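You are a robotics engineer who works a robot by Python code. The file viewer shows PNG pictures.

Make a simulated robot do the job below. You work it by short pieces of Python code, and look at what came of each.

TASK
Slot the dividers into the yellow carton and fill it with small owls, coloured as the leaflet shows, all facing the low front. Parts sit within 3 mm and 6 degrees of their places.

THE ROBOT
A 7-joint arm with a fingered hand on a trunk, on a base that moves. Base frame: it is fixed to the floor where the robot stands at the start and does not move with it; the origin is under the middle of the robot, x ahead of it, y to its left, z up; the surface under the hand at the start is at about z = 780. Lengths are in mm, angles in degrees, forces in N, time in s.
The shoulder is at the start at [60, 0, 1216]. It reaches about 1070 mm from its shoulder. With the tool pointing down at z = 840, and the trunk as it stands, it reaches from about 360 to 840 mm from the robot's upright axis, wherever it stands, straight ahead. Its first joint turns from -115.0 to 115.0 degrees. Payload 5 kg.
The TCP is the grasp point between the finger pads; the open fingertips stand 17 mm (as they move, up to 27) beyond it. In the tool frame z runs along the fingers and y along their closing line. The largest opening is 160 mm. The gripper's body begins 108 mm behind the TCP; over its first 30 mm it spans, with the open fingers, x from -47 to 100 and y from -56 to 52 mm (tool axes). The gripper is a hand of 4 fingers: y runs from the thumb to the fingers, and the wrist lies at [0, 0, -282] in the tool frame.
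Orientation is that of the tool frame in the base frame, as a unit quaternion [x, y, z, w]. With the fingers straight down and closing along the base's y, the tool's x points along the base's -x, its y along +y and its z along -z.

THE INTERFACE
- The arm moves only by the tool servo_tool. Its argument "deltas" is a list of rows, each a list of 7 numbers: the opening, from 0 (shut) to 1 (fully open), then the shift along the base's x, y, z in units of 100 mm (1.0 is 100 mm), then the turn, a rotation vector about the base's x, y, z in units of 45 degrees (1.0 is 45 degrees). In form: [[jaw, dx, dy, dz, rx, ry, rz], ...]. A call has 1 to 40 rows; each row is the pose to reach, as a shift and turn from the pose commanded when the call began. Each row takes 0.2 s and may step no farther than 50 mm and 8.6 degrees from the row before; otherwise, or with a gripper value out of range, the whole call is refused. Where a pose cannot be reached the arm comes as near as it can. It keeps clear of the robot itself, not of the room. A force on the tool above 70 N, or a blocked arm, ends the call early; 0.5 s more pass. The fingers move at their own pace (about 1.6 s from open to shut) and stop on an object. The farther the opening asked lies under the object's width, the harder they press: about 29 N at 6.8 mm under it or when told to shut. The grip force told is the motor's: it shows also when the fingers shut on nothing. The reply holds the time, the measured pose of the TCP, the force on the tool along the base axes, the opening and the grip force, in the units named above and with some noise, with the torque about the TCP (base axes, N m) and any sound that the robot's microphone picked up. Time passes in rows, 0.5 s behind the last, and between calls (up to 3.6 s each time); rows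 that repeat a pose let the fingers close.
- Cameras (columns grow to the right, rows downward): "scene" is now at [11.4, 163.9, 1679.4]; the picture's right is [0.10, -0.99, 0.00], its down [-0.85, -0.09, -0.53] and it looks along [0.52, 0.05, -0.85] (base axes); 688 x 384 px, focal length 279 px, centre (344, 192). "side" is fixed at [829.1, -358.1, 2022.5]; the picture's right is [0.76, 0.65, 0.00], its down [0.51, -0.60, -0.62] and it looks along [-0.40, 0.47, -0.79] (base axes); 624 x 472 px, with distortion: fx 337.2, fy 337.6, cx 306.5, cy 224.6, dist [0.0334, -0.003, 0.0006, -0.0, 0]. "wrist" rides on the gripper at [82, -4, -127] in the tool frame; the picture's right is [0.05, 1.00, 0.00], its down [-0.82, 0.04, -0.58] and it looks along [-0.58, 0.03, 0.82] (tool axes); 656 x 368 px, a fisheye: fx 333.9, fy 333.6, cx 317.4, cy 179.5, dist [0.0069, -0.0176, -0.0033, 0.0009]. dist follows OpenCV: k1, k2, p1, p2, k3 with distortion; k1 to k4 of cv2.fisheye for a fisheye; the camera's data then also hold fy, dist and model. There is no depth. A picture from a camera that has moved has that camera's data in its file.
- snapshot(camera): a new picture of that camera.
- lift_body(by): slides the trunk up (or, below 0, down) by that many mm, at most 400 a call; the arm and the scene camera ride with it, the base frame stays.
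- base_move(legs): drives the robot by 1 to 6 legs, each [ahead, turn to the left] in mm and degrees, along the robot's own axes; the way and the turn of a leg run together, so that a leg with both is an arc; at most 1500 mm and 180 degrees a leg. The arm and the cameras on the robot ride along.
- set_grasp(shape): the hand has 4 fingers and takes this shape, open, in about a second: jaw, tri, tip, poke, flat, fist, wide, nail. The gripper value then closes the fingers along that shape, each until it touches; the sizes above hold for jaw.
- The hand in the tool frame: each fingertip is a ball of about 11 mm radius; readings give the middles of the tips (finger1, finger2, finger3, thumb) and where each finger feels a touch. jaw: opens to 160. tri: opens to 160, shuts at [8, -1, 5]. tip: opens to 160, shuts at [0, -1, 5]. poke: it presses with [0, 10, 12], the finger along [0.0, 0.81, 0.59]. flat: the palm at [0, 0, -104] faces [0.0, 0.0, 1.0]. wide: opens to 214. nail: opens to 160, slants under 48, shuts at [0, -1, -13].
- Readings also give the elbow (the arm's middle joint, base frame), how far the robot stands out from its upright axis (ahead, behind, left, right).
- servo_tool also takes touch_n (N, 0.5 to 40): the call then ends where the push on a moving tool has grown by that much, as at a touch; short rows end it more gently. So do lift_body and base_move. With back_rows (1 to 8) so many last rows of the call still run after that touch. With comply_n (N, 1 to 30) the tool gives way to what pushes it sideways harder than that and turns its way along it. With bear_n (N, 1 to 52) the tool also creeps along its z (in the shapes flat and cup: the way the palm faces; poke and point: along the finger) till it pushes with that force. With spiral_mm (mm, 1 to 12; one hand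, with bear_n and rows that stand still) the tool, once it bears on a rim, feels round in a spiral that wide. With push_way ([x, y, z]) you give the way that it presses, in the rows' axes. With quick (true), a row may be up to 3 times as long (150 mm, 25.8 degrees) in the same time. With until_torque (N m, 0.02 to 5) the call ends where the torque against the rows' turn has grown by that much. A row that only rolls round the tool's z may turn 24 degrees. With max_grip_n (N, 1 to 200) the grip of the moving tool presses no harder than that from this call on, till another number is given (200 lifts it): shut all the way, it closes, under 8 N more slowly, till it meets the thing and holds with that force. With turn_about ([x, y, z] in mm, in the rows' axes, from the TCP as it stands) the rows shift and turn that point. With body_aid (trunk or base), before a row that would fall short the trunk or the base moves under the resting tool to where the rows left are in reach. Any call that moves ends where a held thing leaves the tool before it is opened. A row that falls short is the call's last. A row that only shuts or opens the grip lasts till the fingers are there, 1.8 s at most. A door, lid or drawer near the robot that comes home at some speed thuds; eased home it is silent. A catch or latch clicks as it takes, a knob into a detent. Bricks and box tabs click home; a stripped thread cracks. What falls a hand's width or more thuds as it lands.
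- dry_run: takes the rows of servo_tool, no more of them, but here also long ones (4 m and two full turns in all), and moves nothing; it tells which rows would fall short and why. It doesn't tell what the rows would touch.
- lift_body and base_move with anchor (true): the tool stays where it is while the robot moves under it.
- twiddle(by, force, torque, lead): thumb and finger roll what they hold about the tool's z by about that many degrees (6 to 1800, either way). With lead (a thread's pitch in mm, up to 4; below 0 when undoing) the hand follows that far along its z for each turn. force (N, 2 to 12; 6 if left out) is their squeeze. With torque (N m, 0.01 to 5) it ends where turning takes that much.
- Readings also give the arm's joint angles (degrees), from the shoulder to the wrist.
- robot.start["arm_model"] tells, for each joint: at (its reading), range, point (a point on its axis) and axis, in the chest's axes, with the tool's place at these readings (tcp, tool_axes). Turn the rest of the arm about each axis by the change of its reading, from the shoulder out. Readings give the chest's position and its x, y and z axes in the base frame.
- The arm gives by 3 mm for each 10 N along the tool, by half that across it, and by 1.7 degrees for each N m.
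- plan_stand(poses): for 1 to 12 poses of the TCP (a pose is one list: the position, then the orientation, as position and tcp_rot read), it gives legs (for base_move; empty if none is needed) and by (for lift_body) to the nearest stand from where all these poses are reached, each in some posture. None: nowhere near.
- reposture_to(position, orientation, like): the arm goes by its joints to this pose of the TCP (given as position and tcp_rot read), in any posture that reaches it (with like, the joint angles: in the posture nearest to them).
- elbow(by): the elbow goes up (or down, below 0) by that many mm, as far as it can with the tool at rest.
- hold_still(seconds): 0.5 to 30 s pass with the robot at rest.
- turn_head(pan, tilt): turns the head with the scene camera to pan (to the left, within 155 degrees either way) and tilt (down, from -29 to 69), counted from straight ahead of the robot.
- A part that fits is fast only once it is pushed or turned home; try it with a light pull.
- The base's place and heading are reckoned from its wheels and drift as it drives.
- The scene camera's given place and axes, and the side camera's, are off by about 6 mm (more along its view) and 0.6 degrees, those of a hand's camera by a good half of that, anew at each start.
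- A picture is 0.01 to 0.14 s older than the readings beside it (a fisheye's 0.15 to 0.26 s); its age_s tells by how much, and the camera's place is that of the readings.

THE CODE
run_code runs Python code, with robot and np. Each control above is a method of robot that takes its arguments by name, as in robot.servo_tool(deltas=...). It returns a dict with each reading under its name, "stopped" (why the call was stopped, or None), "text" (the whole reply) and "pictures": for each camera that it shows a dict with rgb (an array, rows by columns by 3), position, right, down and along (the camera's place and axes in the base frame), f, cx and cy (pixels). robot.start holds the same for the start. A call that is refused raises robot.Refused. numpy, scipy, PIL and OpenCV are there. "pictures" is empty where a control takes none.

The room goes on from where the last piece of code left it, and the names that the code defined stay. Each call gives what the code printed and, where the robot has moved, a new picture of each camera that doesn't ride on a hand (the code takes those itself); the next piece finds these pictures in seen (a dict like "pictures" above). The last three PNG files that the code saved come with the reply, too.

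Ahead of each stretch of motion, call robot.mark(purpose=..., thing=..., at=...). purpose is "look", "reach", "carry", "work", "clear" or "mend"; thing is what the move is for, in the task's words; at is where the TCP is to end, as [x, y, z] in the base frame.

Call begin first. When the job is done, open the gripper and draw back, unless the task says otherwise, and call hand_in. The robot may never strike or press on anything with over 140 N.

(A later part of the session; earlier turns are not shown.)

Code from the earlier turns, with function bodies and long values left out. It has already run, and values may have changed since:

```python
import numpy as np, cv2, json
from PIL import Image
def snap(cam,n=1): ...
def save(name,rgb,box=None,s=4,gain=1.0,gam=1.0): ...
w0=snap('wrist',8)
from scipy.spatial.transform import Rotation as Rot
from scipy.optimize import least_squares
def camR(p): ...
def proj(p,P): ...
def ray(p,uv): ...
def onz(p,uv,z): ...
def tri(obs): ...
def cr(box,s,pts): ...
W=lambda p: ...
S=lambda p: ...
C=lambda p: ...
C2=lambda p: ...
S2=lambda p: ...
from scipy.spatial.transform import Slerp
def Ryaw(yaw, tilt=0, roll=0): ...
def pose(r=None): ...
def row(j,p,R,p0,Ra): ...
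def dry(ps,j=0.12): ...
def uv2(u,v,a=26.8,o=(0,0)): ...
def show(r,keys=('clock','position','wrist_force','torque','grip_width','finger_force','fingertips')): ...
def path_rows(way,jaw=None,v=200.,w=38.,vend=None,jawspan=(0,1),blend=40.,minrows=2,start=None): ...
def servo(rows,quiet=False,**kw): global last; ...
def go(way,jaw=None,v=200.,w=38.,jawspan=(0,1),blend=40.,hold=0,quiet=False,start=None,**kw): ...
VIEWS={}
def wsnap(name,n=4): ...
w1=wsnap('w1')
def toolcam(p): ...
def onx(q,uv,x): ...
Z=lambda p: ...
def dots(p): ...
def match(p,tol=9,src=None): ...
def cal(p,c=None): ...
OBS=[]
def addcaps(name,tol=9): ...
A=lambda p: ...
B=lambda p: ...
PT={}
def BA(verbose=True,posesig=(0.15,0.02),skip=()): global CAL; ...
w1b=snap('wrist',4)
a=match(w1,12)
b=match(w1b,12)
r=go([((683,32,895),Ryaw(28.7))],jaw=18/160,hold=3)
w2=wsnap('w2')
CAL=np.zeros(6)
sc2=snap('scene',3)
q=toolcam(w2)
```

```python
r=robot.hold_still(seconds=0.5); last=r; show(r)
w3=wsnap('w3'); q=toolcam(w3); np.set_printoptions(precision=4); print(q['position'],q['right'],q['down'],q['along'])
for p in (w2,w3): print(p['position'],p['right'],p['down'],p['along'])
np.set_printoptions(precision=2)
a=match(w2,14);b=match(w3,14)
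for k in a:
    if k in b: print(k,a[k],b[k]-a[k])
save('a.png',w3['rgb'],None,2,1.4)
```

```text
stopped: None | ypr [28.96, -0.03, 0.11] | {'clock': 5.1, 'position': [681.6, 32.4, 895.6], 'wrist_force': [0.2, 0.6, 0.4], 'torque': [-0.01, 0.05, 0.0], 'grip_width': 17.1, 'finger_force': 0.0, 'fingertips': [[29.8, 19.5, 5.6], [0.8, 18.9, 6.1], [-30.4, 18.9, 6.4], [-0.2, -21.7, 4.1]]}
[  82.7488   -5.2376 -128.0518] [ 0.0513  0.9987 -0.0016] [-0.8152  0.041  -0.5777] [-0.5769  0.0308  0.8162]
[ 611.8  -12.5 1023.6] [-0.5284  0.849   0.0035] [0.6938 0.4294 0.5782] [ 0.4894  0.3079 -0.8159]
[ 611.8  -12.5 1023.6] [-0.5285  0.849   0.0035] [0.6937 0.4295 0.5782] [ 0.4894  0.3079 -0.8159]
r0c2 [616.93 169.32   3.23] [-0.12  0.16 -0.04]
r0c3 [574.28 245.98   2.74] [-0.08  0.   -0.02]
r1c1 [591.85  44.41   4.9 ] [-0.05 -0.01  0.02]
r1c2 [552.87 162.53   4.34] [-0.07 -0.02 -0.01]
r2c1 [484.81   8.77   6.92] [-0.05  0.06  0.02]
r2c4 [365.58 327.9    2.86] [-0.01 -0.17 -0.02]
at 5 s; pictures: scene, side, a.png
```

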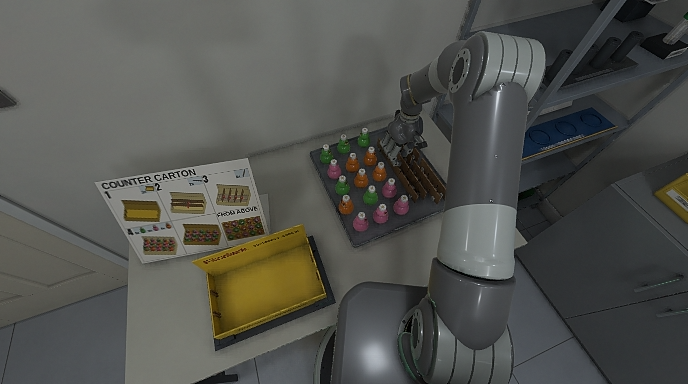

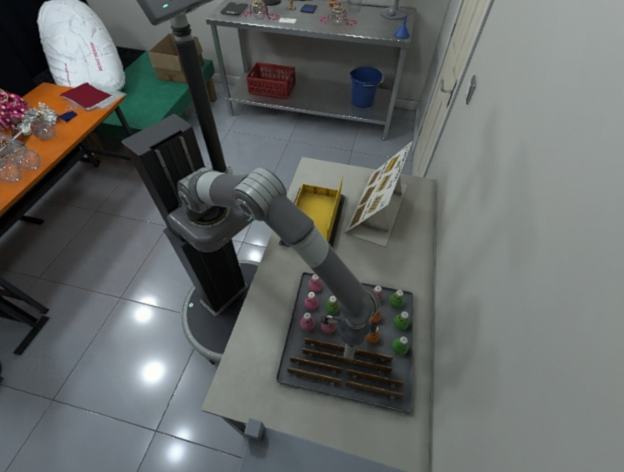

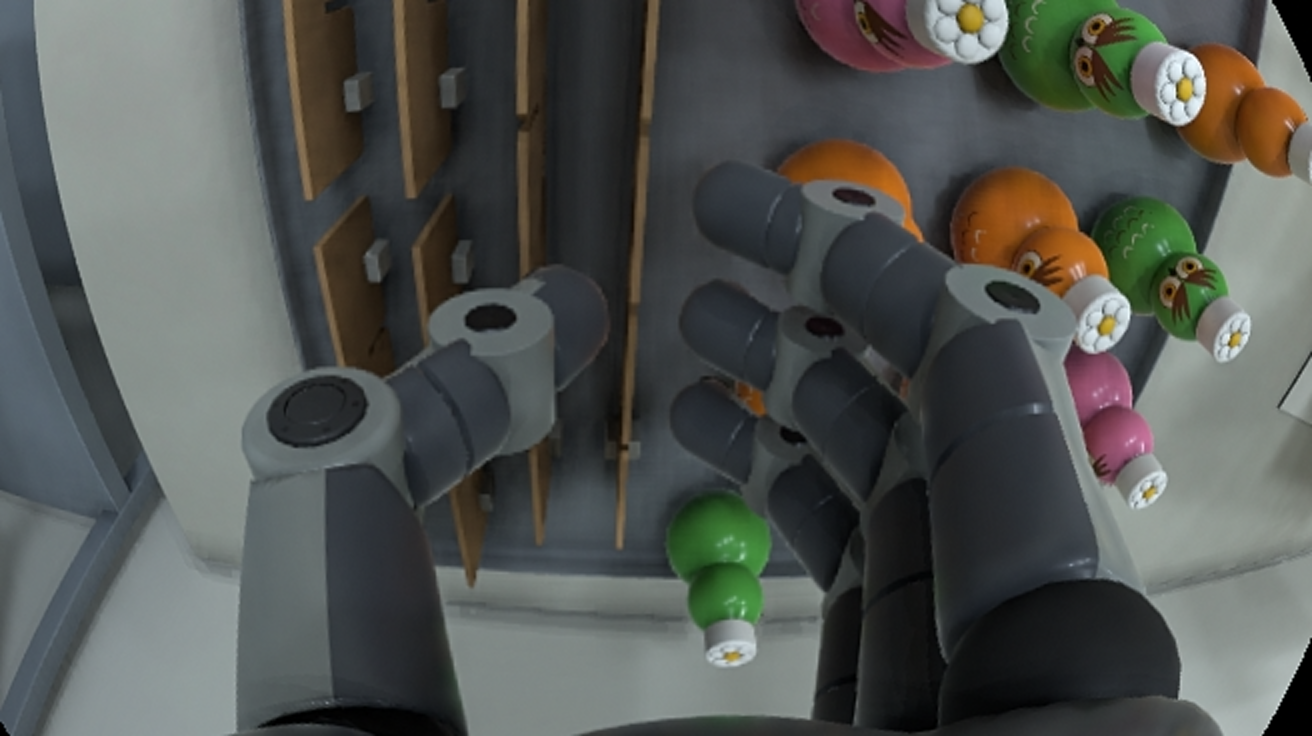

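```python
def ball_outline(p,Cw,rad,n=60):
    d=Cw-p['position']; L=np.linalg.norm(d); d=d/L
    a=np.cross(d,p['down']); a/=np.linalg.norm(a); b=np.cross(d,a)
    t=np.linspace(0,2*np.pi,n,endpoint=False); s=rad/L
    return proj(p,p['position']+L*(np.sqrt(1-s*s)*d+s*(np.outer(np.cos(t),a)+np.outer(np.sin(t),b))))
def draw(name,p,box,s,pts=(),lines=(),gain=1.5,gam=1.0):
    a=np.clip(np.asarray(p['rgb'],np.float32)*gain/255,0,1)**gam*255
    a=a[box[1]:box[3],box[0]:box[2]]; a=np.clip(cv2.resize(a,None,fx=s,fy=s,interpolation=cv2.INTER_CUBIC),0,255).astype(np.uint8).copy()
    T=lambda uv:((np.atleast_2d(uv)-np.array(box[:2])+0.5)*s-0.5)
    cols=[(255,0,0),(0,255,255),(0,255,0),(255,0,255),(255,255,255),(0,80,255)]
    for i,P in enumerate(pts):
        for u in T(P): cv2.circle(a,(int(round(u[0])),int(round(u[1]))),2,cols[i%6],-1)
    for i,P in enumerate(lines):
        cv2.polylines(a,[np.round(T(P)*16).astype(np.int32)],False,cols[i%6],1,cv2.LINE_AA,4)
    if name: Image.fromarray(a).save(name)
    return a
def tipballs(p,c,tips=None):
    tips=p['tips'] if tips is None else tips
    return np.vstack([ball_outline(cal(p,c),p['tcp']+p['R'].apply(t),rd,40) for t,rd in zip(np.array(tips),(11,11,11,13))])
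t3=np.array([[30,19.1,6],[0,19.1,6],[-30,19.1,6],[0,-21.3,4]])
draw('a.png',w3,(240,60,420,250),6,pts=[tipballs(w3,np.zeros(6),t3),tipballs(w3,CAL,t3)],gain=2)
t0=np.array([[30,90.4,6.5],[0,90.4,6.5],[-30,90.4,6.5],[0,-92.7,4]])
a=draw(None,w0,(440,80,560,250),6,pts=[tipballs(w0,np.zeros(6),t0),tipballs(w0,CAL,t0)],gain=2)
b=draw(None,w0,(90,80,190,250),6,pts=[tipballs(w0,np.zeros(6),t0),tipballs(w0,CAL,t0)],gain=2)
Image.fromarray(np.hstack([b,a])).save('b.png')
```

```text
at 5 s; pictures: a.png, b.png
```

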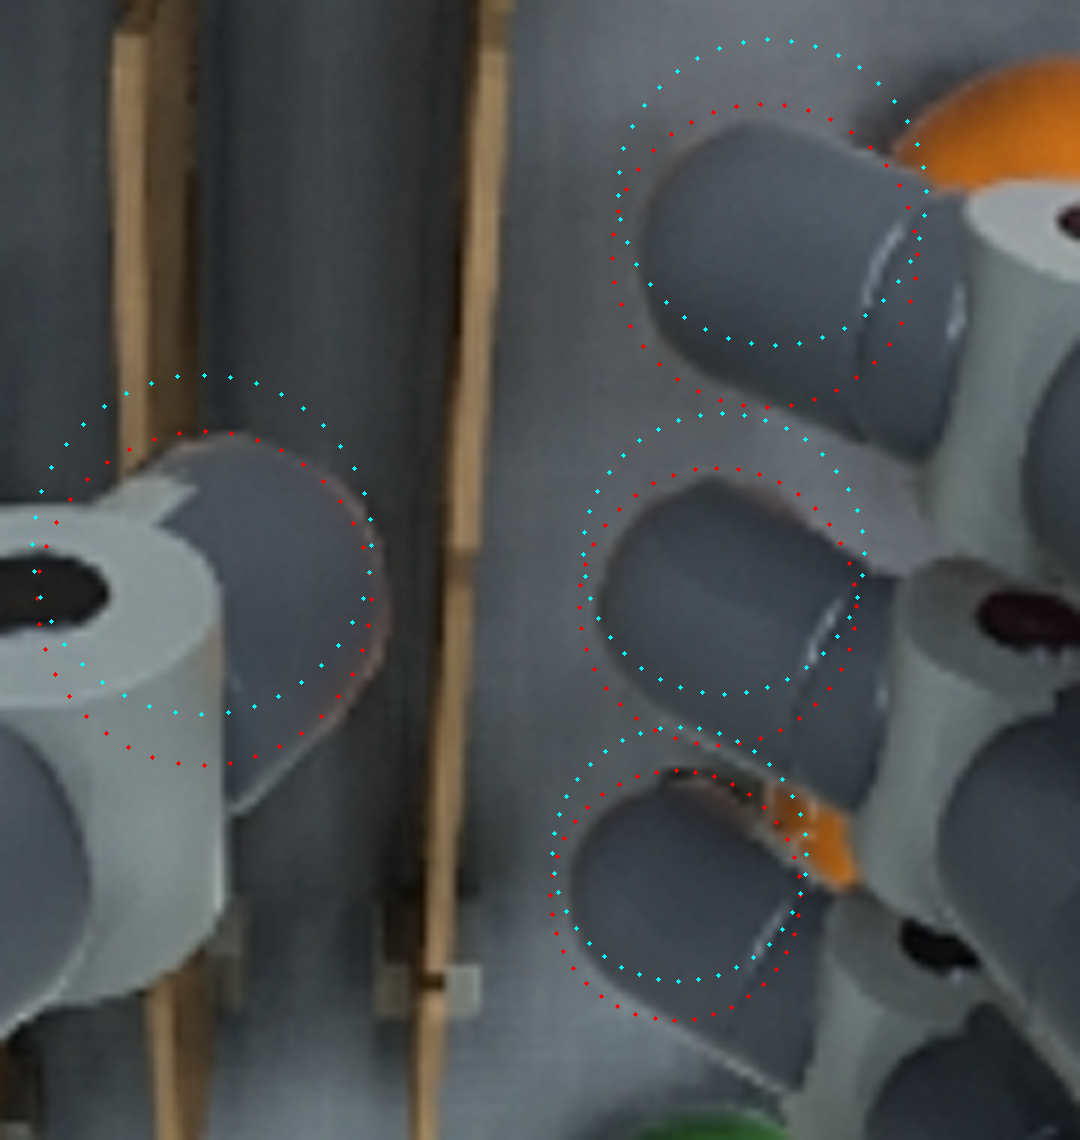

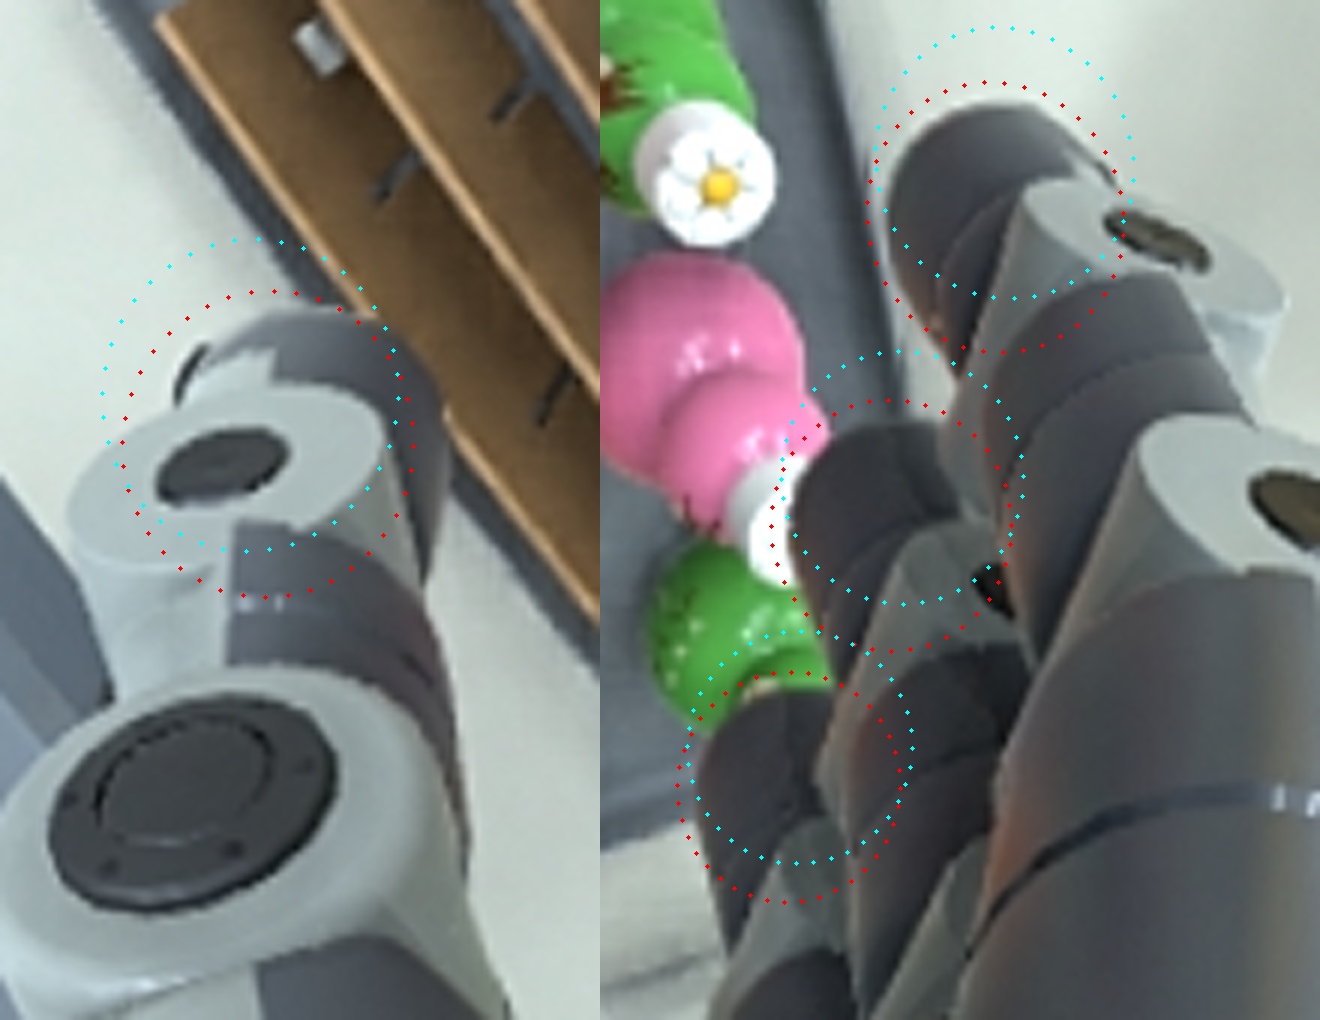

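```python
def TC(p):
    q=toolcam(p); return q['position'],Rot.from_matrix(camR(q).T)
def T0():
    L=[TC(p) for p in VIEWS.values()]
    return np.mean([l[0] for l in L],0),Rot.concatenate([l[1] for l in L]).mean()
def nomcam(T=None):
    t,Rr=T or T0(); q=dict(w0); q['position']=t; q['right'],q['down'],q['along']=Rr.as_matrix().T; return q
FOBS=[]
for p,tt,offs in [(w3,t3,[(3.7,1.5),(3,1),(3,1.5),(3,0.5)]),(w0,t0,[(3,3),(3,3),(3,3),(4,2.5)])]:
    for t,o in zip(tt,offs): FOBS.append((t,proj(toolcam(p),t)[0]+o))
A=lambda p:cr((130,0),6,p); B=lambda p:cr((210,180),9,p)
OBS=[o for o in OBS if o[0]!='w2']; 
for k,a in [('L1s2',A((1156,382))),('L2s2',A((788,370))),('L1f',B((897,856))),('L2f',B((540,838))),('L1s4',B((918,394))),('S2f',B((232,1028))),('S1f',A((453,594))),('S3f',A((146,601))),('S2n',A((468,740))),('S4n',A((174,740)))]:
    OBS.append(('w3',k,a,0.5))
for k,a in [('S1f',W((600,775))),('S3f',W((497,820))),('S2n',W((640,820))),('S4n',W((535,870)))]: OBS.append(('w0',k,a,0.6))
addcaps('w3',14)
def viewcam(p,mix):
    if mix==0: return p
    t,Rr=T0c; q=dict(p)
    q['position']=(1-mix)*p['position']+mix*(p['tcp']+p['R'].apply(t))
    Ra=Rot.from_matrix(camR(p).T); Rb=p['R']*Rr
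    q['right'],q['down'],q['along']=Slerp([0,1],Rot.concatenate([Ra,Rb]))(mix).as_matrix().T
    return q
DV={}
def BA(verbose=True,posesig=(0.4,0.08),skip=(),mix=0):
    global CAL,T0c
    T0c=T0(); nc=nomcam(T0c)
    ob=[o for o in OBS if o[1] not in skip]
    cnt={}
    for o in ob: cnt.setdefault(o[1],[]).append(o)
    ks=[k for k in cnt if len(cnt[k])>1]; vs=sorted({o[0] for o in ob})
    VC={v:viewcam(VIEWS[v],mix) for v in vs}
    X0=[tri([(cal(VC[o[0]]),o[2]) for o in cnt[k]])[0] for k in ks]
    byv={v:[o for o in ob if o[0]==v and o[1] in ks] for v in vs}
    idx={v:[ks.index(o[1]) for o in byv[v]] for v in vs}
    caps=[i for i,k in enumerate(ks) if k[0]=='r']
    FP=np.array([f[0] for f in FOBS]);FU=np.array([f[1] for f in FOBS])
    def f(x,full=False):
        c=x[:6]; X=x[6:6+3*len(ks)].reshape(-1,3); dv=x[6+3*len(ks):].reshape(-1,6); res=[];per={}
        for j,v in enumerate(vs):
            if not byv[v]: continue
            e=proj(cal(VC[v],c+dv[j]),X[idx[v]])-np.array([o[2] for o in byv[v]]); per[v]=e
            res.append((e/np.array([o[3] for o in byv[v]])[:,None]).ravel())
        fe=proj(cal(nc,c),FP)-FU
        if full: return per,fe
        res+=[c[:3]/2.5,c[3:]/0.35,(dv[:,:3]/posesig[0]).ravel(),(dv[:,3:]/posesig[1]).ravel(),fe.ravel()/1.5]
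        if caps: res.append((X[caps,2]-X[caps,2].mean())/0.2)
        return np.concatenate(res)
    s=least_squares(f,np.r_[CAL,np.ravel(X0),np.zeros(6*len(vs))],loss='soft_l1',f_scale=2)
    CAL=s.x[:6]; cov=np.linalg.inv(s.jac.T@s.jac)
    for k,X in zip(ks,s.x[6:6+3*len(ks)].reshape(-1,3)): PT[k]=X
    print('cost',round(s.cost,1),'CAL',CAL,'sd',np.sqrt(np.diag(cov))[:6])
    per,fe=f(s.x,True); print('finger res',fe.mean(0),fe.std(0))
    for v in per: 
        bad=[(o[1],np.round(e,1).tolist()) for o,e in zip(byv[v],per[v]) if np.linalg.norm(e)>3*o[3]]
        DV[v]=s.x[6+3*len(ks):].reshape(-1,6)[vs.index(v)]
        print(v,len(per[v]),'rms',round(float(np.sqrt((per[v]**2).mean())),2),'dv',DV[v],bad)
    if verbose:
        for k in ks: print(k,PT[k])
BA(False,mix=1);BA(True,mix=0)
for k in ['L1','L2']:
    d=PT[k+'f']-PT[k+'n']; print(k,np.linalg.norm(d),np.degrees(np.arctan2(d[1],d[0])),(PT[k+'f']+PT[k+'n'])/2,[round(np.linalg.norm(PT[k+'s%d'%i]-PT[k+'n']),1) for i in (1,2,3,4)])
```

```text
cost 22.1 CAL [-3.02 -0.41 -0.06  0.32  0.5  -0.05] sd [0.54 0.46 0.77 0.13 0.15 0.16]
finger res [ 0.03 -0.04] [0.33 0.64]
w0 30 rms 0.3 dv [-0.    0.02 -0.33 -0.05  0.02 -0.05] []
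w1 23 rms 0.26 dv [ 0.08 -0.06  0.77  0.06  0.02  0.01] []
w3 14 rms 0.13 dv [-0.16  0.02 -0.27  0.   -0.02  0.05] []
cost 24.9 CAL [-2.41 -0.28  0.11  0.36  0.31 -0.07] sd [0.54 0.47 0.77 0.13 0.15 0.16]
finger res [ 0.07 -0.13] [0.47 0.59]
w0 30 rms 0.3 dv [-0.27  0.11 -0.31 -0.06 -0.08  0.01] []
w1 23 rms 0.27 dv [ 0.42 -0.41  0.58  0.13  0.12 -0.02] []
w3 14 rms 0.13 dv [-0.19  0.38 -0.12 -0.04 -0.02  0.02] []
r0c1 [494.49 207.44 875.3 ]
r0c2 [573.73 228.42 875.28]
r1c1 [541.27 122.98 875.28]
r1c2 [610.84 161.33 875.29]
r1c3 [680.23 199.87 875.3 ]
r2c0 [513.09  13.01 875.31]
r2c1 [578.58  55.83 875.31]
r2c2 [648.05  94.41 875.31]
r2c3 [717.63 132.73 875.3 ]
r2c4 [814.09 162.77 875.29]
L1n [549.34 -42.83 834.38]
L1f [815.14 105.04 835.79]
L2n [566.28 -73.78 835.58]
L2f [832.71  74.29 835.07]
L1s1 [600.45 -14.05 834.27]
L1s2 [653.97  15.83 835.9 ]
L1s3 [706.99  45.83 837.3 ]
L1s4 [764.88  76.71 831.03]
L2s1 [617.68 -45.08 834.7 ]
L2s2 [670.94 -15.24 835.85]
L2s3 [727.59  14.85 832.31]
L2s4 [781.08  44.86 833.5 ]
S2f [881.71  60.66 835.7 ]
S4f [898.69  29.27 835.64]
L1nb [550.05 -42.59 783.03]
L2nb [566.91 -73.67 785.01]
S1f [708.3  -34.61 836.95]
S3f [727.51 -66.48 833.82]
S2n [725.45 -26.79 832.66]
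S4n [737.7  -56.21 840.36]
L1 304.1733352892181 29.08789916925401 [682.24  31.1  835.08] [np.float64(58.7), np.float64(120.0), np.float64(180.9), np.float64(246.5)]
L2 304.8104204508285 29.06166103554024 [699.5    0.25 835.33] [np.float64(58.9), np.float64(119.9), np.float64(184.1), np.float64(245.4)]
at 5 s; pictures: none, as the robot has not moved
```

```python
def U(a): a=np.radians(a); return np.array([np.cos(a),np.sin(a),0.])
def est(p):
    """best guess of the true tool pose at a wrist view: mean of reading and camera-derived"""
    t,Rr=T0(); Rc=Rot.from_matrix(camR(p).T)*Rr.inv(); pc=p['position']-Rc.apply(t)
    return (pc+p['tcp'])/2, Rot.concatenate([Rc,p['R']]).mean()
g=np.array([682.2,31.1,0])-12*U(29.1)-0.4*U(119.1)
robot.mark(purpose='reach',thing='first long divider',at=[g[0],g[1],831])
r=go([((g[0],g[1],853),Ryaw(29.1,0,-5.5))],jaw=11/160,v=90,hold=3)
w4=wsnap('w4'); print(TC(w4)[0],est(w4)[0],g)
save('a.png',w4['rgb'],None,2,1.6)
print(addcaps('w4',8))
sd=snap('side',3); save('b.png',sd['rgb'],(300,280,400,380),9,1.6)
```

```text
stopped: None | ypr [29.0, 0.29, 5.29] | {'clock': 6.7, 'position': [672.1, 23.8, 853.8], 'wrist_force': [0.4, -0.1, 0.0], 'torque': [0.03, -0.01, -0.03], 'grip_width': 10.7, 'finger_force': 0.0, 'fingertips': [[30.0, 15.6, 5.8], [-0.4, 16.0, 5.6], [-29.7, 16.2, 6.1], [-1.1, -16.8, 3.6]]}
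[  81.25   -5.02 -127.09] [672.46  23.95 853.37] [671.91  24.91   0.  ]
{'r0c2': array([627.42, 199.5 ,   2.81]), 'r0c3': array([580.62, 273.49,   2.41]), 'r1c1': array([621.29,  83.4 ,   4.69]), 'r1c2': array([571.48, 205.43,   3.96])}
at 7 s; pictures: scene, side, a.png, b.png
```

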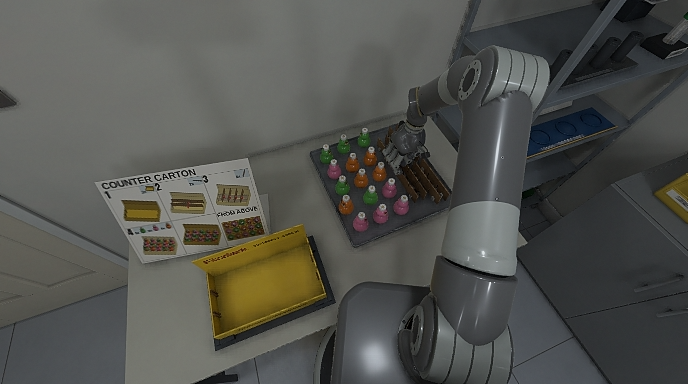

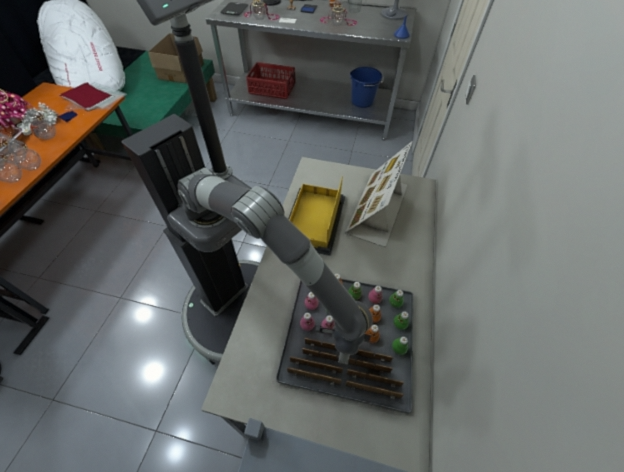

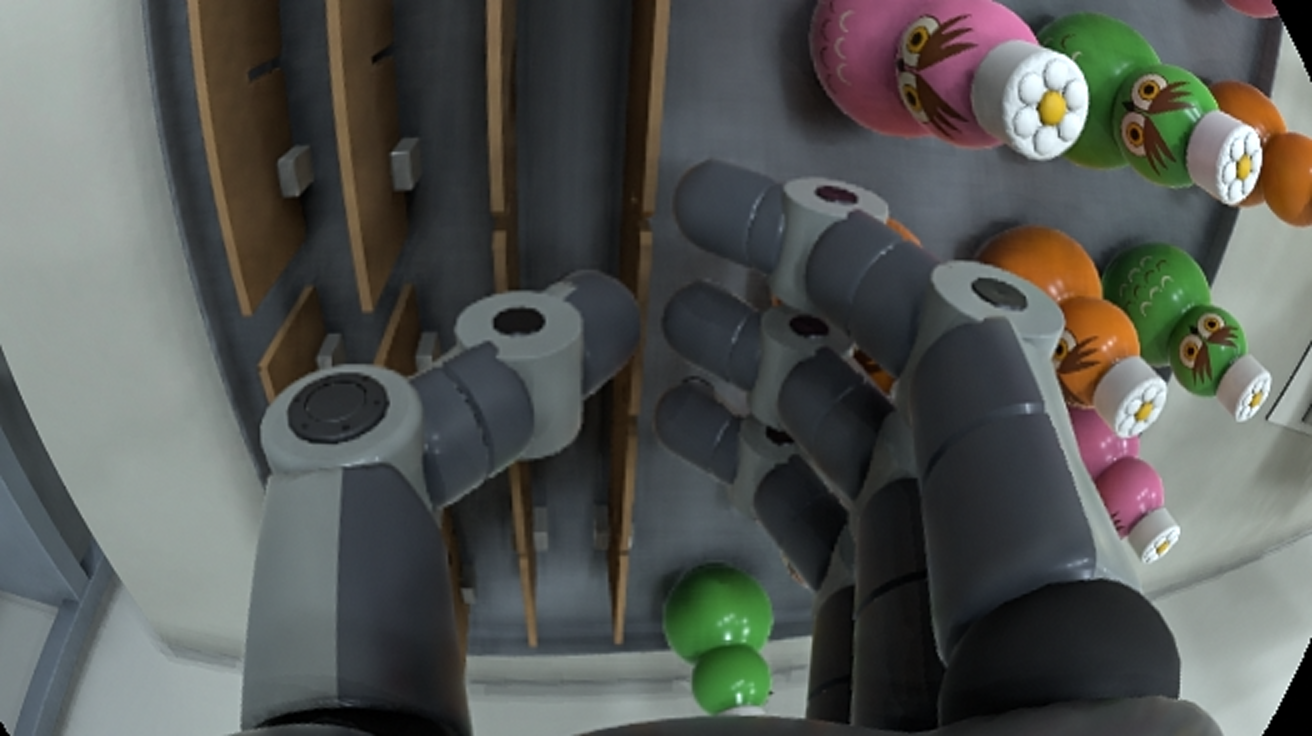

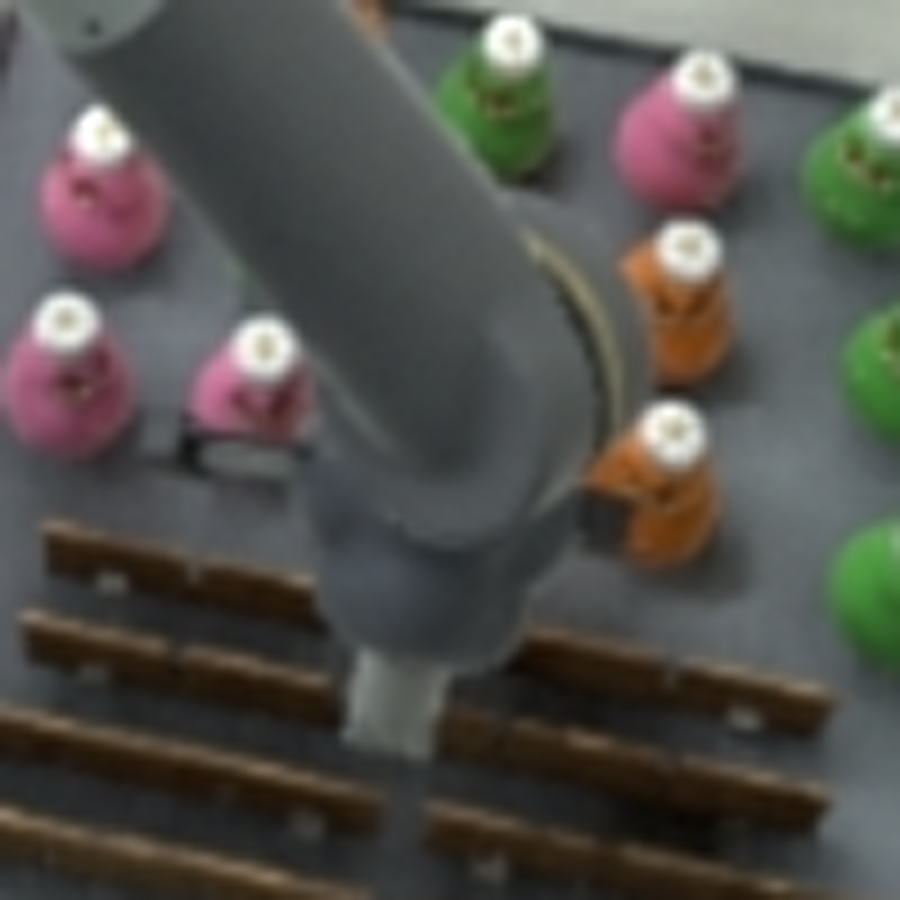

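```python
def ridge(p,rows,c0,half=7):
    """bright top edge of a cardboard divider: centre column per row near c0(row)"""
    a=np.asarray(p['rgb'],float); br=a[...,0]-0.6*a[...,2]; out=[]
    for r_ in rows:
        c=int(round(c0(r_))); seg=br[r_-1:r_+2,c-half:c+half+1].mean(0)
        m=seg.max(); th=m*0.8; w=np.clip(seg-th,0,None)
        out.append((c-half+np.sum(w*np.arange(len(seg)))/w.sum(),r_))
    return np.array(out)
OBS.append(('w4','r2c1',[d for d in dots(w4) if abs(d[0]-526)<6 and abs(d[1]-53)<6][0][:2],0.3))
for k,a in [('L1s2',(647,223)),('L2s2',(498,221)),('L1f',(618,644)),('L2f',(533,646)),('S1f',(367,310)),('S3f',(247,315)),('S4n',(263,369))]: OBS.append(('w4',k,Z(a),0.7))
BA(False,mix=1);BA(False,mix=0.5);BA(False,mix=0)
BA(True,mix=0.5)
c4=cal(viewcam(w4,0.5),CAL+DV['w4'])
uv=ridge(w4,[10,40,70,90,130,250,280,310],lambda r:331-r*0.068)
P=onz(c4,uv,835); pe,Re=est(w4)
print(np.c_[(P-pe)@U(29.1),(P-pe)@U(119.1)])
```

```text
cost 24.2 CAL [-2.85 -0.42 -0.37  0.34  0.46 -0.07] sd [0.48 0.43 0.76 0.11 0.13 0.16]
finger res [0.04 0.  ] [0.35 0.63]
w0 30 rms 0.31 dv [ 0.07 -0.02 -0.35 -0.05  0.03 -0.06] []
w1 23 rms 0.27 dv [ 0.   -0.07  0.79  0.08  0.02 -0.  ] []
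w3 15 rms 0.15 dv [-0.36 -0.03 -0.17  0.01 -0.02  0.04] []
w4 12 rms 0.13 dv [ 0.19  0.07 -0.09 -0.01 -0.01  0.03] []
cost 25.1 CAL [-2.7  -0.39 -0.28  0.34  0.42 -0.07] sd [0.48 0.43 0.76 0.11 0.13 0.16]
finger res [ 0.04 -0.05] [0.39 0.61]
w0 30 rms 0.3 dv [-0.06  0.02 -0.38 -0.05 -0.01 -0.02] []
w1 23 rms 0.28 dv [ 0.18 -0.26  0.76  0.11  0.06 -0.01] []
w3 15 rms 0.15 dv [-0.33  0.19  0.18 -0.02 -0.04  0.03] []
w4 12 rms 0.14 dv [ 0.12  0.04 -0.42 -0.01  0.01  0.02] []
cost 29.8 CAL [-2.53 -0.36 -0.19  0.34  0.37 -0.08] sd [0.49 0.43 0.77 0.12 0.13 0.16]
finger res [ 0.05 -0.1 ] [0.43 0.6 ]
w0 30 rms 0.31 dv [-0.19  0.06 -0.41 -0.04 -0.06  0.01] []
w1 23 rms 0.28 dv [ 0.37 -0.45  0.72  0.15  0.1  -0.02] []
w3 15 rms 0.16 dv [-0.31  0.41  0.52 -0.05 -0.05  0.01] []
w4 12 rms 0.15 dv [ 0.08  0.02 -0.81 -0.02  0.02  0.01] []
cost 25.1 CAL [-2.7  -0.39 -0.28  0.34  0.42 -0.07] sd [0.48 0.43 0.76 0.11 0.13 0.16]
finger res [ 0.04 -0.05] [0.39 0.61]
w0 30 rms 0.3 dv [-0.06  0.02 -0.38 -0.05 -0.01 -0.02] []
w1 23 rms 0.28 dv [ 0.18 -0.26  0.76  0.11  0.06 -0.01] []
w3 15 rms 0.15 dv [-0.33  0.19  0.18 -0.02 -0.04  0.03] []
w4 12 rms 0.14 dv [ 0.12  0.04 -0.42 -0.01  0.01  0.02] []
r0c1 [494.02 208.17 874.66]
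r0c2 [573.47 229.27 874.65]
r1c1 [541.04 123.33 874.62]
r1c2 [610.8  161.9  874.66]
r1c3 [680.48 200.7  874.66]
r2c0 [512.79  12.96 874.67]
r2c1 [578.51  56.   874.65]
r2c2 [648.12  94.74 874.67]
r2c3 [717.96 133.27 874.65]
r2c4 [814.75 163.51 874.64]
L1n [549.18 -42.91 833.43]
L1f [816.4  105.9  834.32]
L2n [566.19 -73.93 834.56]
L2f [833.96  74.94 833.74]
L1s1 [600.44 -14.01 833.27]
L1s2 [654.55  16.01 834.11]
L1s3 [707.35  46.15 836.32]
L1s4 [765.62  77.24 829.94]
L2s1 [617.76 -45.13 833.61]
L2s2 [671.54 -15.28 834.09]
L2s3 [728.08  15.1  831.19]
L2s4 [781.76  45.26 832.43]
S2f [882.81  61.19 834.7 ]
S4f [899.86  29.7  834.49]
L1nb [549.91 -42.57 781.79]
L2nb [566.85 -73.75 783.69]
S1f [709.99 -34.98 833.71]
S3f [727.44 -66.16 833.95]
S2n [726.59 -26.86 830.73]
S4n [738.87 -56.42 838.61]
r0c3 [643.29 267.85 874.66]
[[-67.9    1.52]
 [-54.35   1.45]
 [-40.35   1.51]
 [-30.62   1.5 ]
 [ -9.81   1.46]
 [ 74.61   1.36]
 [105.93   1.13]
 [145.43   1.41]]
at 7 s; pictures: none, as the robot has not moved
```

```python
T0f=T0()
def T0(): return T0f
p,R=pose()
tgt=p+1.0*U(119.1); tgt[2]=830.3
r=go([(tgt,Ryaw(29.1,0,-5.5))],v=60,hold=1,touch_n=4)
if not r['stopped']:
    r=servo([[0,0,0,0,0,0,0]]*3)
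    print(r['text'])
w5=wsnap('w5'); save('a.png',w5['rgb'],None,2,1.6)
print(match(cal(w5),8,{k:PT[k] for k in PT if k[0]=='r'}))
```

```text
stopped: stopped in row 5: the force on the tool changed by as much as was asked; the commanded pose now lies on the row's line, as far along as the tool got | ypr [29.0, 0.09, 5.59] | {'clock': 8.5, 'position': [672.1, 26.6, 834.1], 'wrist_force': [-0.5, 1.3, 1.8], 'torque': [-0.03, -0.07, 0.0], 'grip_width': 10.5, 'finger_force': 0.0, 'fingertips': [[30.0, 15.6, 5.8], [-0.4, 16.0, 5.6], [-29.7, 16.2, 6.1], [0.3, -18.2, 4.3]]}
    ['touch: [-, -, -, [0.4, -37.3, -4.8]]']
{'r2c1': array([555.96,  67.49,   8.35]), 'r0c2': array([641.61, 215.06,   2.72]), 'r1c1': array([646.1 ,  97.83,   4.68]), 'r1c2': array([588.42, 225.75,   3.92]), 'r0c3': array([590.59, 289.23,   2.2 ])}
at 8 s; pictures: scene, side, a.png
```

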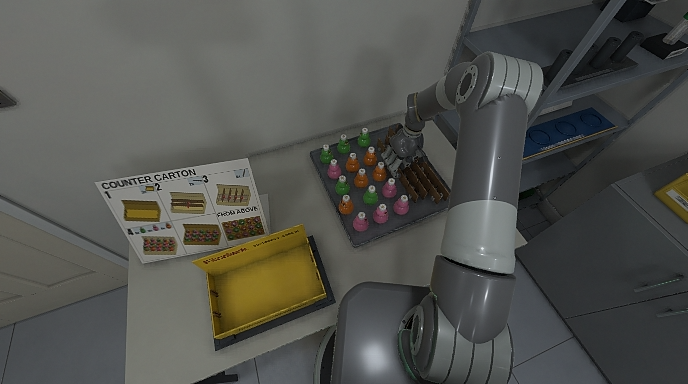

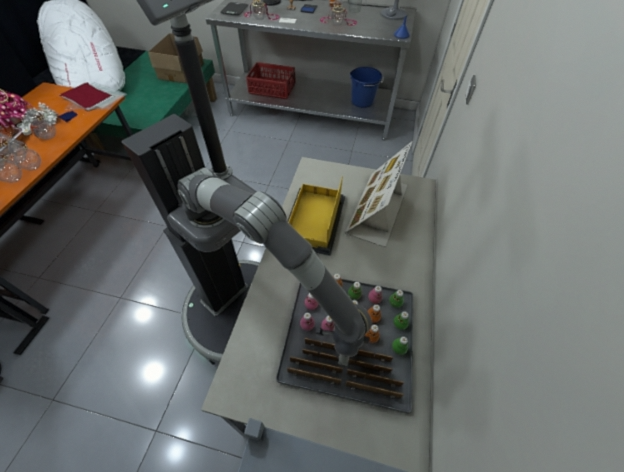

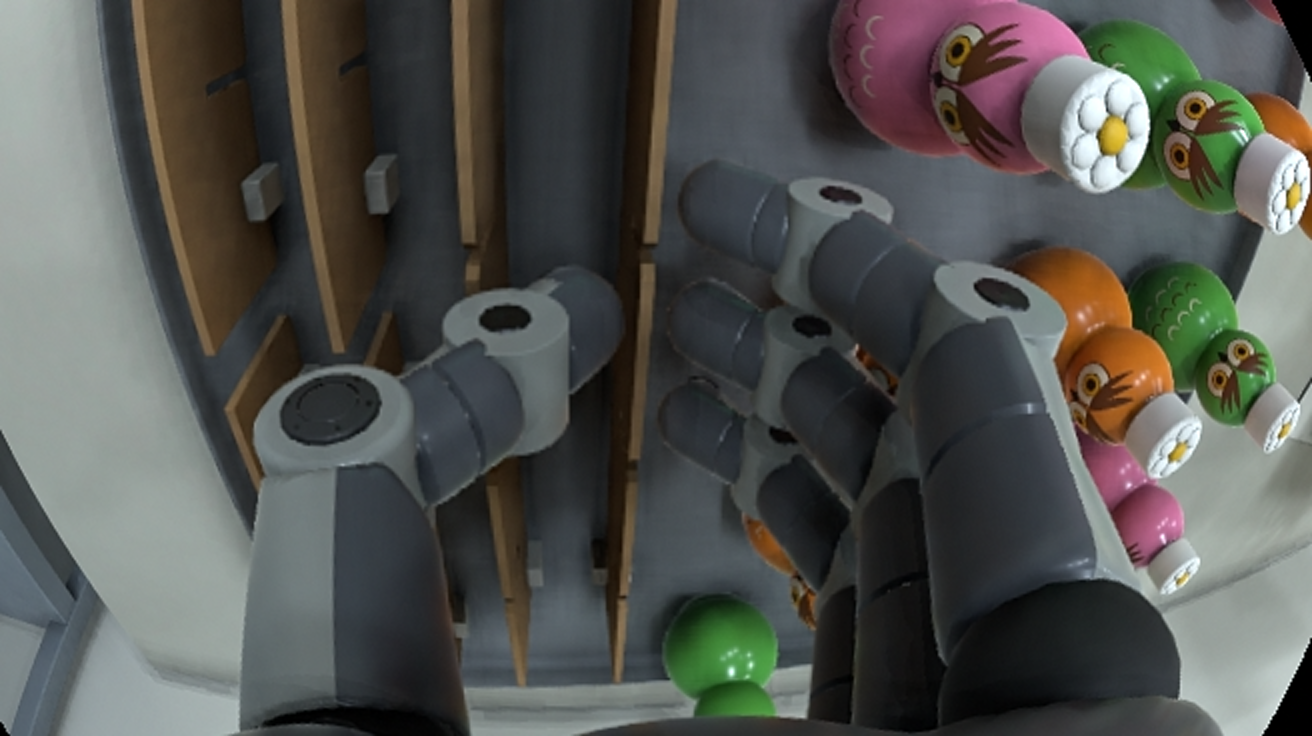

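```python
j=6/160
r=servo([[j,0,0,0,0,0,0],[j,0,0,-0.012,0,0,0],[j,0,0,-0.025,0,0,0],[j,0,0,-0.033,0,0,0],[0,0,0,-0.033,0,0,0],[0,0,0,-0.033,0,0,0],[0,0,0,-0.033,0,0,0],[0,0,0,-0.033,0,0,0]])
print(r['text'])
w6=wsnap('w6'); save('a.png',w6['rgb'],None,2,1.6)
```

```text
stopped: None | ypr [28.99, 0.07, 5.7] | {'clock': 10.8, 'position': [673.0, 25.9, 830.9], 'wrist_force': [0.5, -0.1, 0.6], 'torque': [0.03, 0.0, 0.0], 'grip_width': 0.0, 'finger_force': 29.5, 'fingertips': [[30.4, 10.3, 5.4], [-0.2, 11.0, 5.7], [-29.8, 9.9, 5.1], [-0.1, -11.3, 2.6]]}
    ['touch: [[30.1, 1.8, 5.1], [-0.1, 2.2, 4.9], [-30.5, 1.5, 4.7], [-0.3, -1.7, 3.5]]']
clock: 10.8
position: [673.0, 25.9, 830.9]
tcp_rot: [-0.25, 0.967, 0.048, -0.013]
wrist_force: [0.5, -0.1, 0.6]
mean force: [-0.11, -0.1, -0.1]
torque: [0.03, 0.0, 0.0]
grip_width: 0.0
finger_force: 29.5
shape: jaw
fingertips: [[30.4, 10.3, 5.4], [-0.2, 11.0, 5.7], [-29.8, 9.9, 5.1], [-0.1, -11.3, 2.6]]
touch: [[30.1, 1.8, 5.1], [-0.1, 2.2, 4.9], [-30.5, 1.5, 4.7], [-0.3, -1.7, 3.5]]
joint angles: [8.1, 58.2, 12.2, 83.4, -21.1, 49.2, -127.1]
elbow: [404.6, -39.7, 1388.8]
joints allow a turn about the tool's z of: [360.0, -60.0]
trunk travel left (down, up): [-825.0, 165.0]
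robot x, y, heading: [-2.2, 1.6, 0.1]
stands out: [744.0, 302.0, 345.0, 345.0]
chest position: [0.9, 1.0, 1215.8]
chest axes: [[1.0, 0.0, -0.0001], [0.0, 1.0, 0.0], [0.0001, 0.0, 1.0]]
head pan, tilt: [5.8, 58.3]
at 11 s; pictures: scene, side, a.png
```

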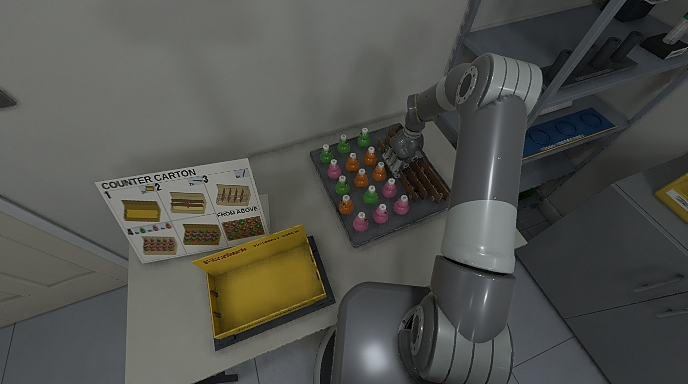

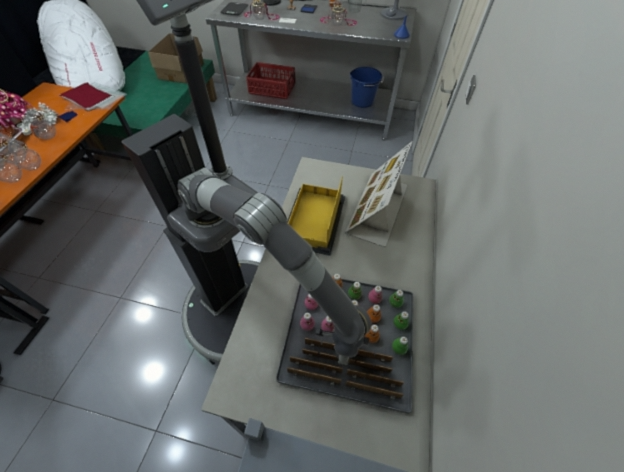

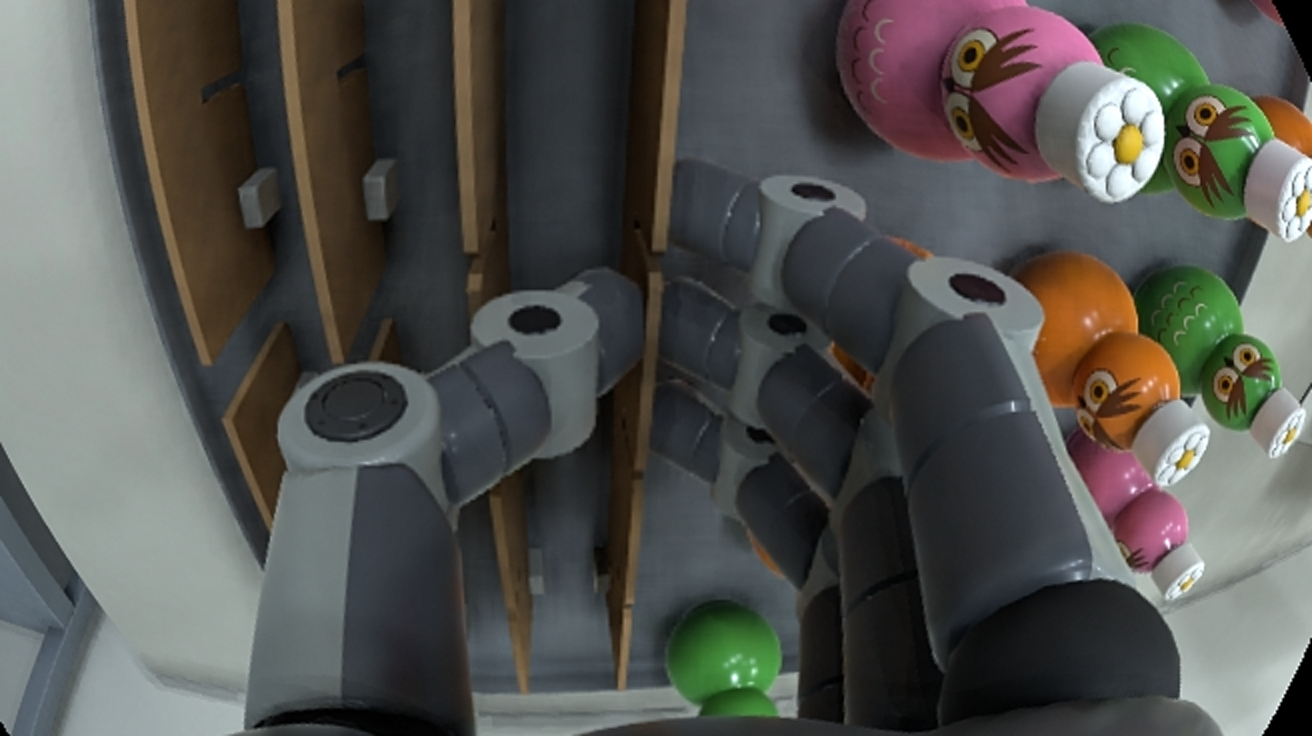

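```python
addcaps('w5',8); addcaps('w6',8)
p,R=pose()
way=[((p[0],p[1],945),R),((470,140,985),Ryaw(68,0,-5.7)),((214,304,985),Ryaw(116.8,0,-5.7))]
rows=path_rows(way,0,v=220,w=36,blend=35)
print(len(rows),robot.dry_run(deltas=rows)['text'])
robot.mark(purpose='carry',thing='first long divider',at=[164.5,402,835])
r=servo(rows+[rows[-1]]*3)
print(r['text'])
w7=wsnap('w7'); save('a.png',w7['rgb'],None,2,1.3)
```

```text
18 every row is in reach
fingertips at the last pose, as now bent (base frame): [[217.0, 272.0, 979.0], [204.0, 299.0, 979.0], [190.0, 326.0, 979.0], [223.0, 309.0, 980.0]]
stopped: None | ypr [116.71, 0.27, 5.9] | {'clock': 15.1, 'position': [212.2, 301.5, 983.1], 'wrist_force': [0.0, 0.0, -0.3], 'torque': [0.0, 0.0, 0.03], 'grip_width': 0.0, 'finger_force': 28.6, 'fingertips': [[30.4, 10.3, 5.4], [-0.2, 11.0, 5.7], [-29.6, 8.1, 5.4], [0.0, -10.3, 2.7]]}
    ['touch: [[29.7, 2.5, 4.2], [-0.1, 1.5, 5.2], [-30.3, 1.9, 5.4], [-0.1, -1.4, 3.8]]']
clock: 15.1
position: [212.2, 301.5, 983.1]
tcp_rot: [0.85, -0.524, -0.025, 0.045]
wrist_force: [0.0, 0.0, -0.3]
mean force: [0.14, 0.11, -0.25]
torque: [0.0, 0.0, 0.03]
grip_width: 0.0
finger_force: 28.6
shape: jaw
fingertips: [[30.4, 10.3, 5.4], [-0.2, 11.0, 5.7], [-29.6, 8.1, 5.4], [0.0, -10.3, 2.7]]
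touch: [[29.7, 2.5, 4.2], [-0.1, 1.5, 5.2], [-30.3, 1.9, 5.4], [-0.1, -1.4, 3.8]]
joint angles: [-17.2, 18.9, 46.9, 136.1, -28.4, 43.0, -140.5]
elbow: [194.3, 72.7, 1573.4]
joints allow a turn about the tool's z of: [350.0, -60.0]
trunk travel left (down, up): [-825.0, 165.0]
robot x, y, heading: [-2.2, 1.6, 0.1]
stands out: [302.0, 302.0, 377.0, 345.0]
chest position: [0.9, 1.2, 1215.4]
chest axes: [[1.0, 0.0, -0.0001], [0.0, 1.0, -0.0002], [0.0001, 0.0002, 1.0]]
head pan, tilt: [5.8, 58.3]
at 15 s; pictures: scene, side, a.png
```

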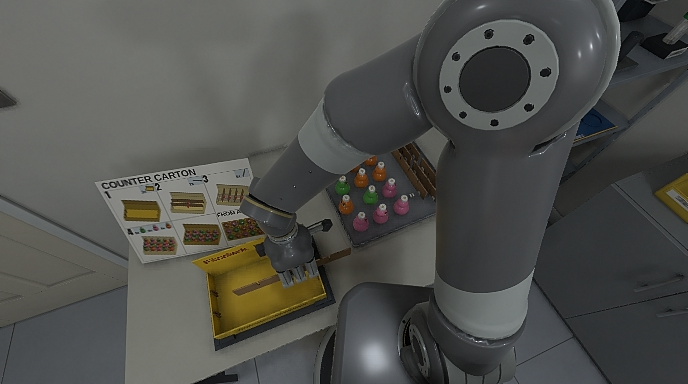

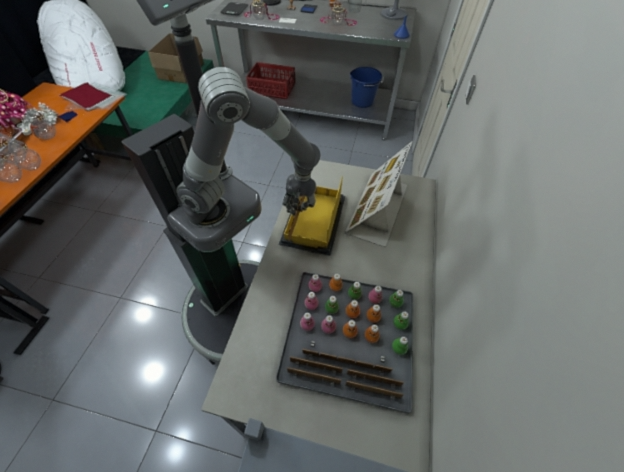

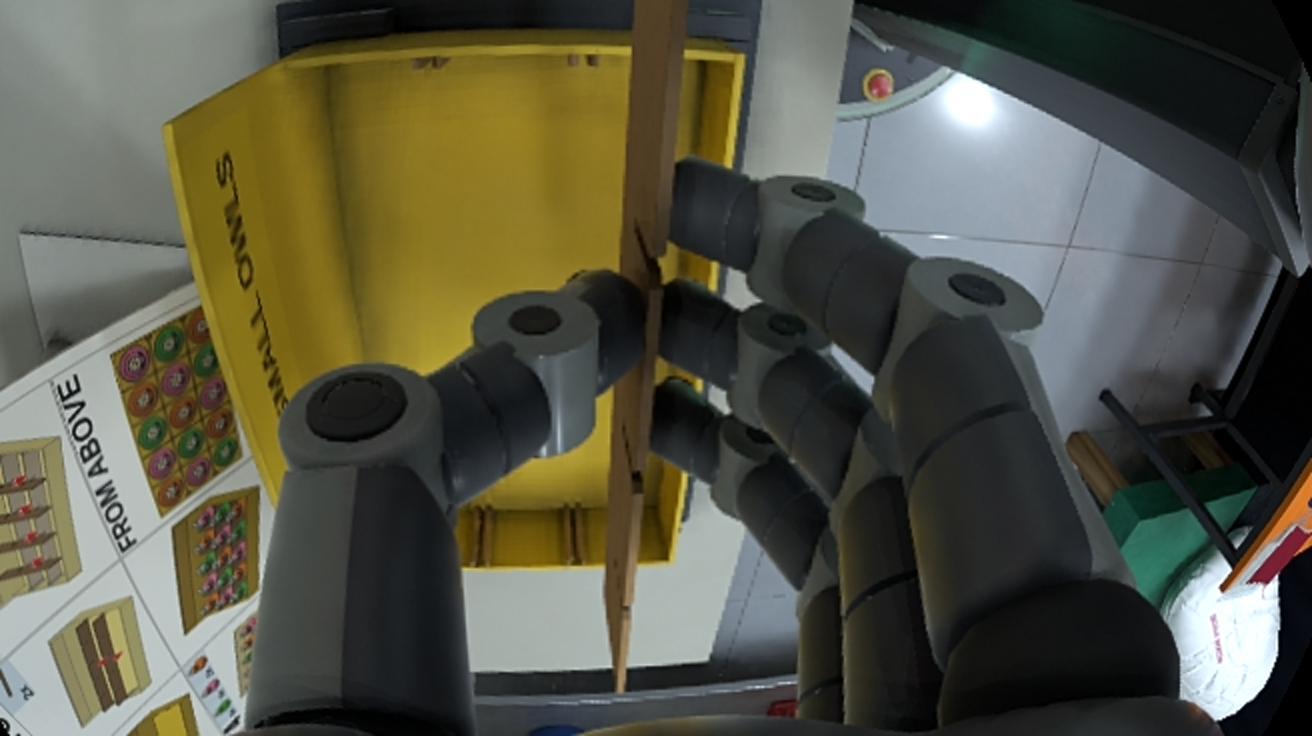

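```python
w7['rgb']=snap('wrist',12)['rgb']
save('a.png',w7['rgb'],(125,5,385,75),5.5,1.7)
save('b.png',w7['rgb'],(215,235,355,300),10,2.0)
a=draw(None,w7,(0,140,150,368),6,gain=1.6)
Image.fromarray(np.rot90(a,-1).copy()).save('c.png')
```

```text
at 15 s; pictures: a.png, b.png, c.png
```

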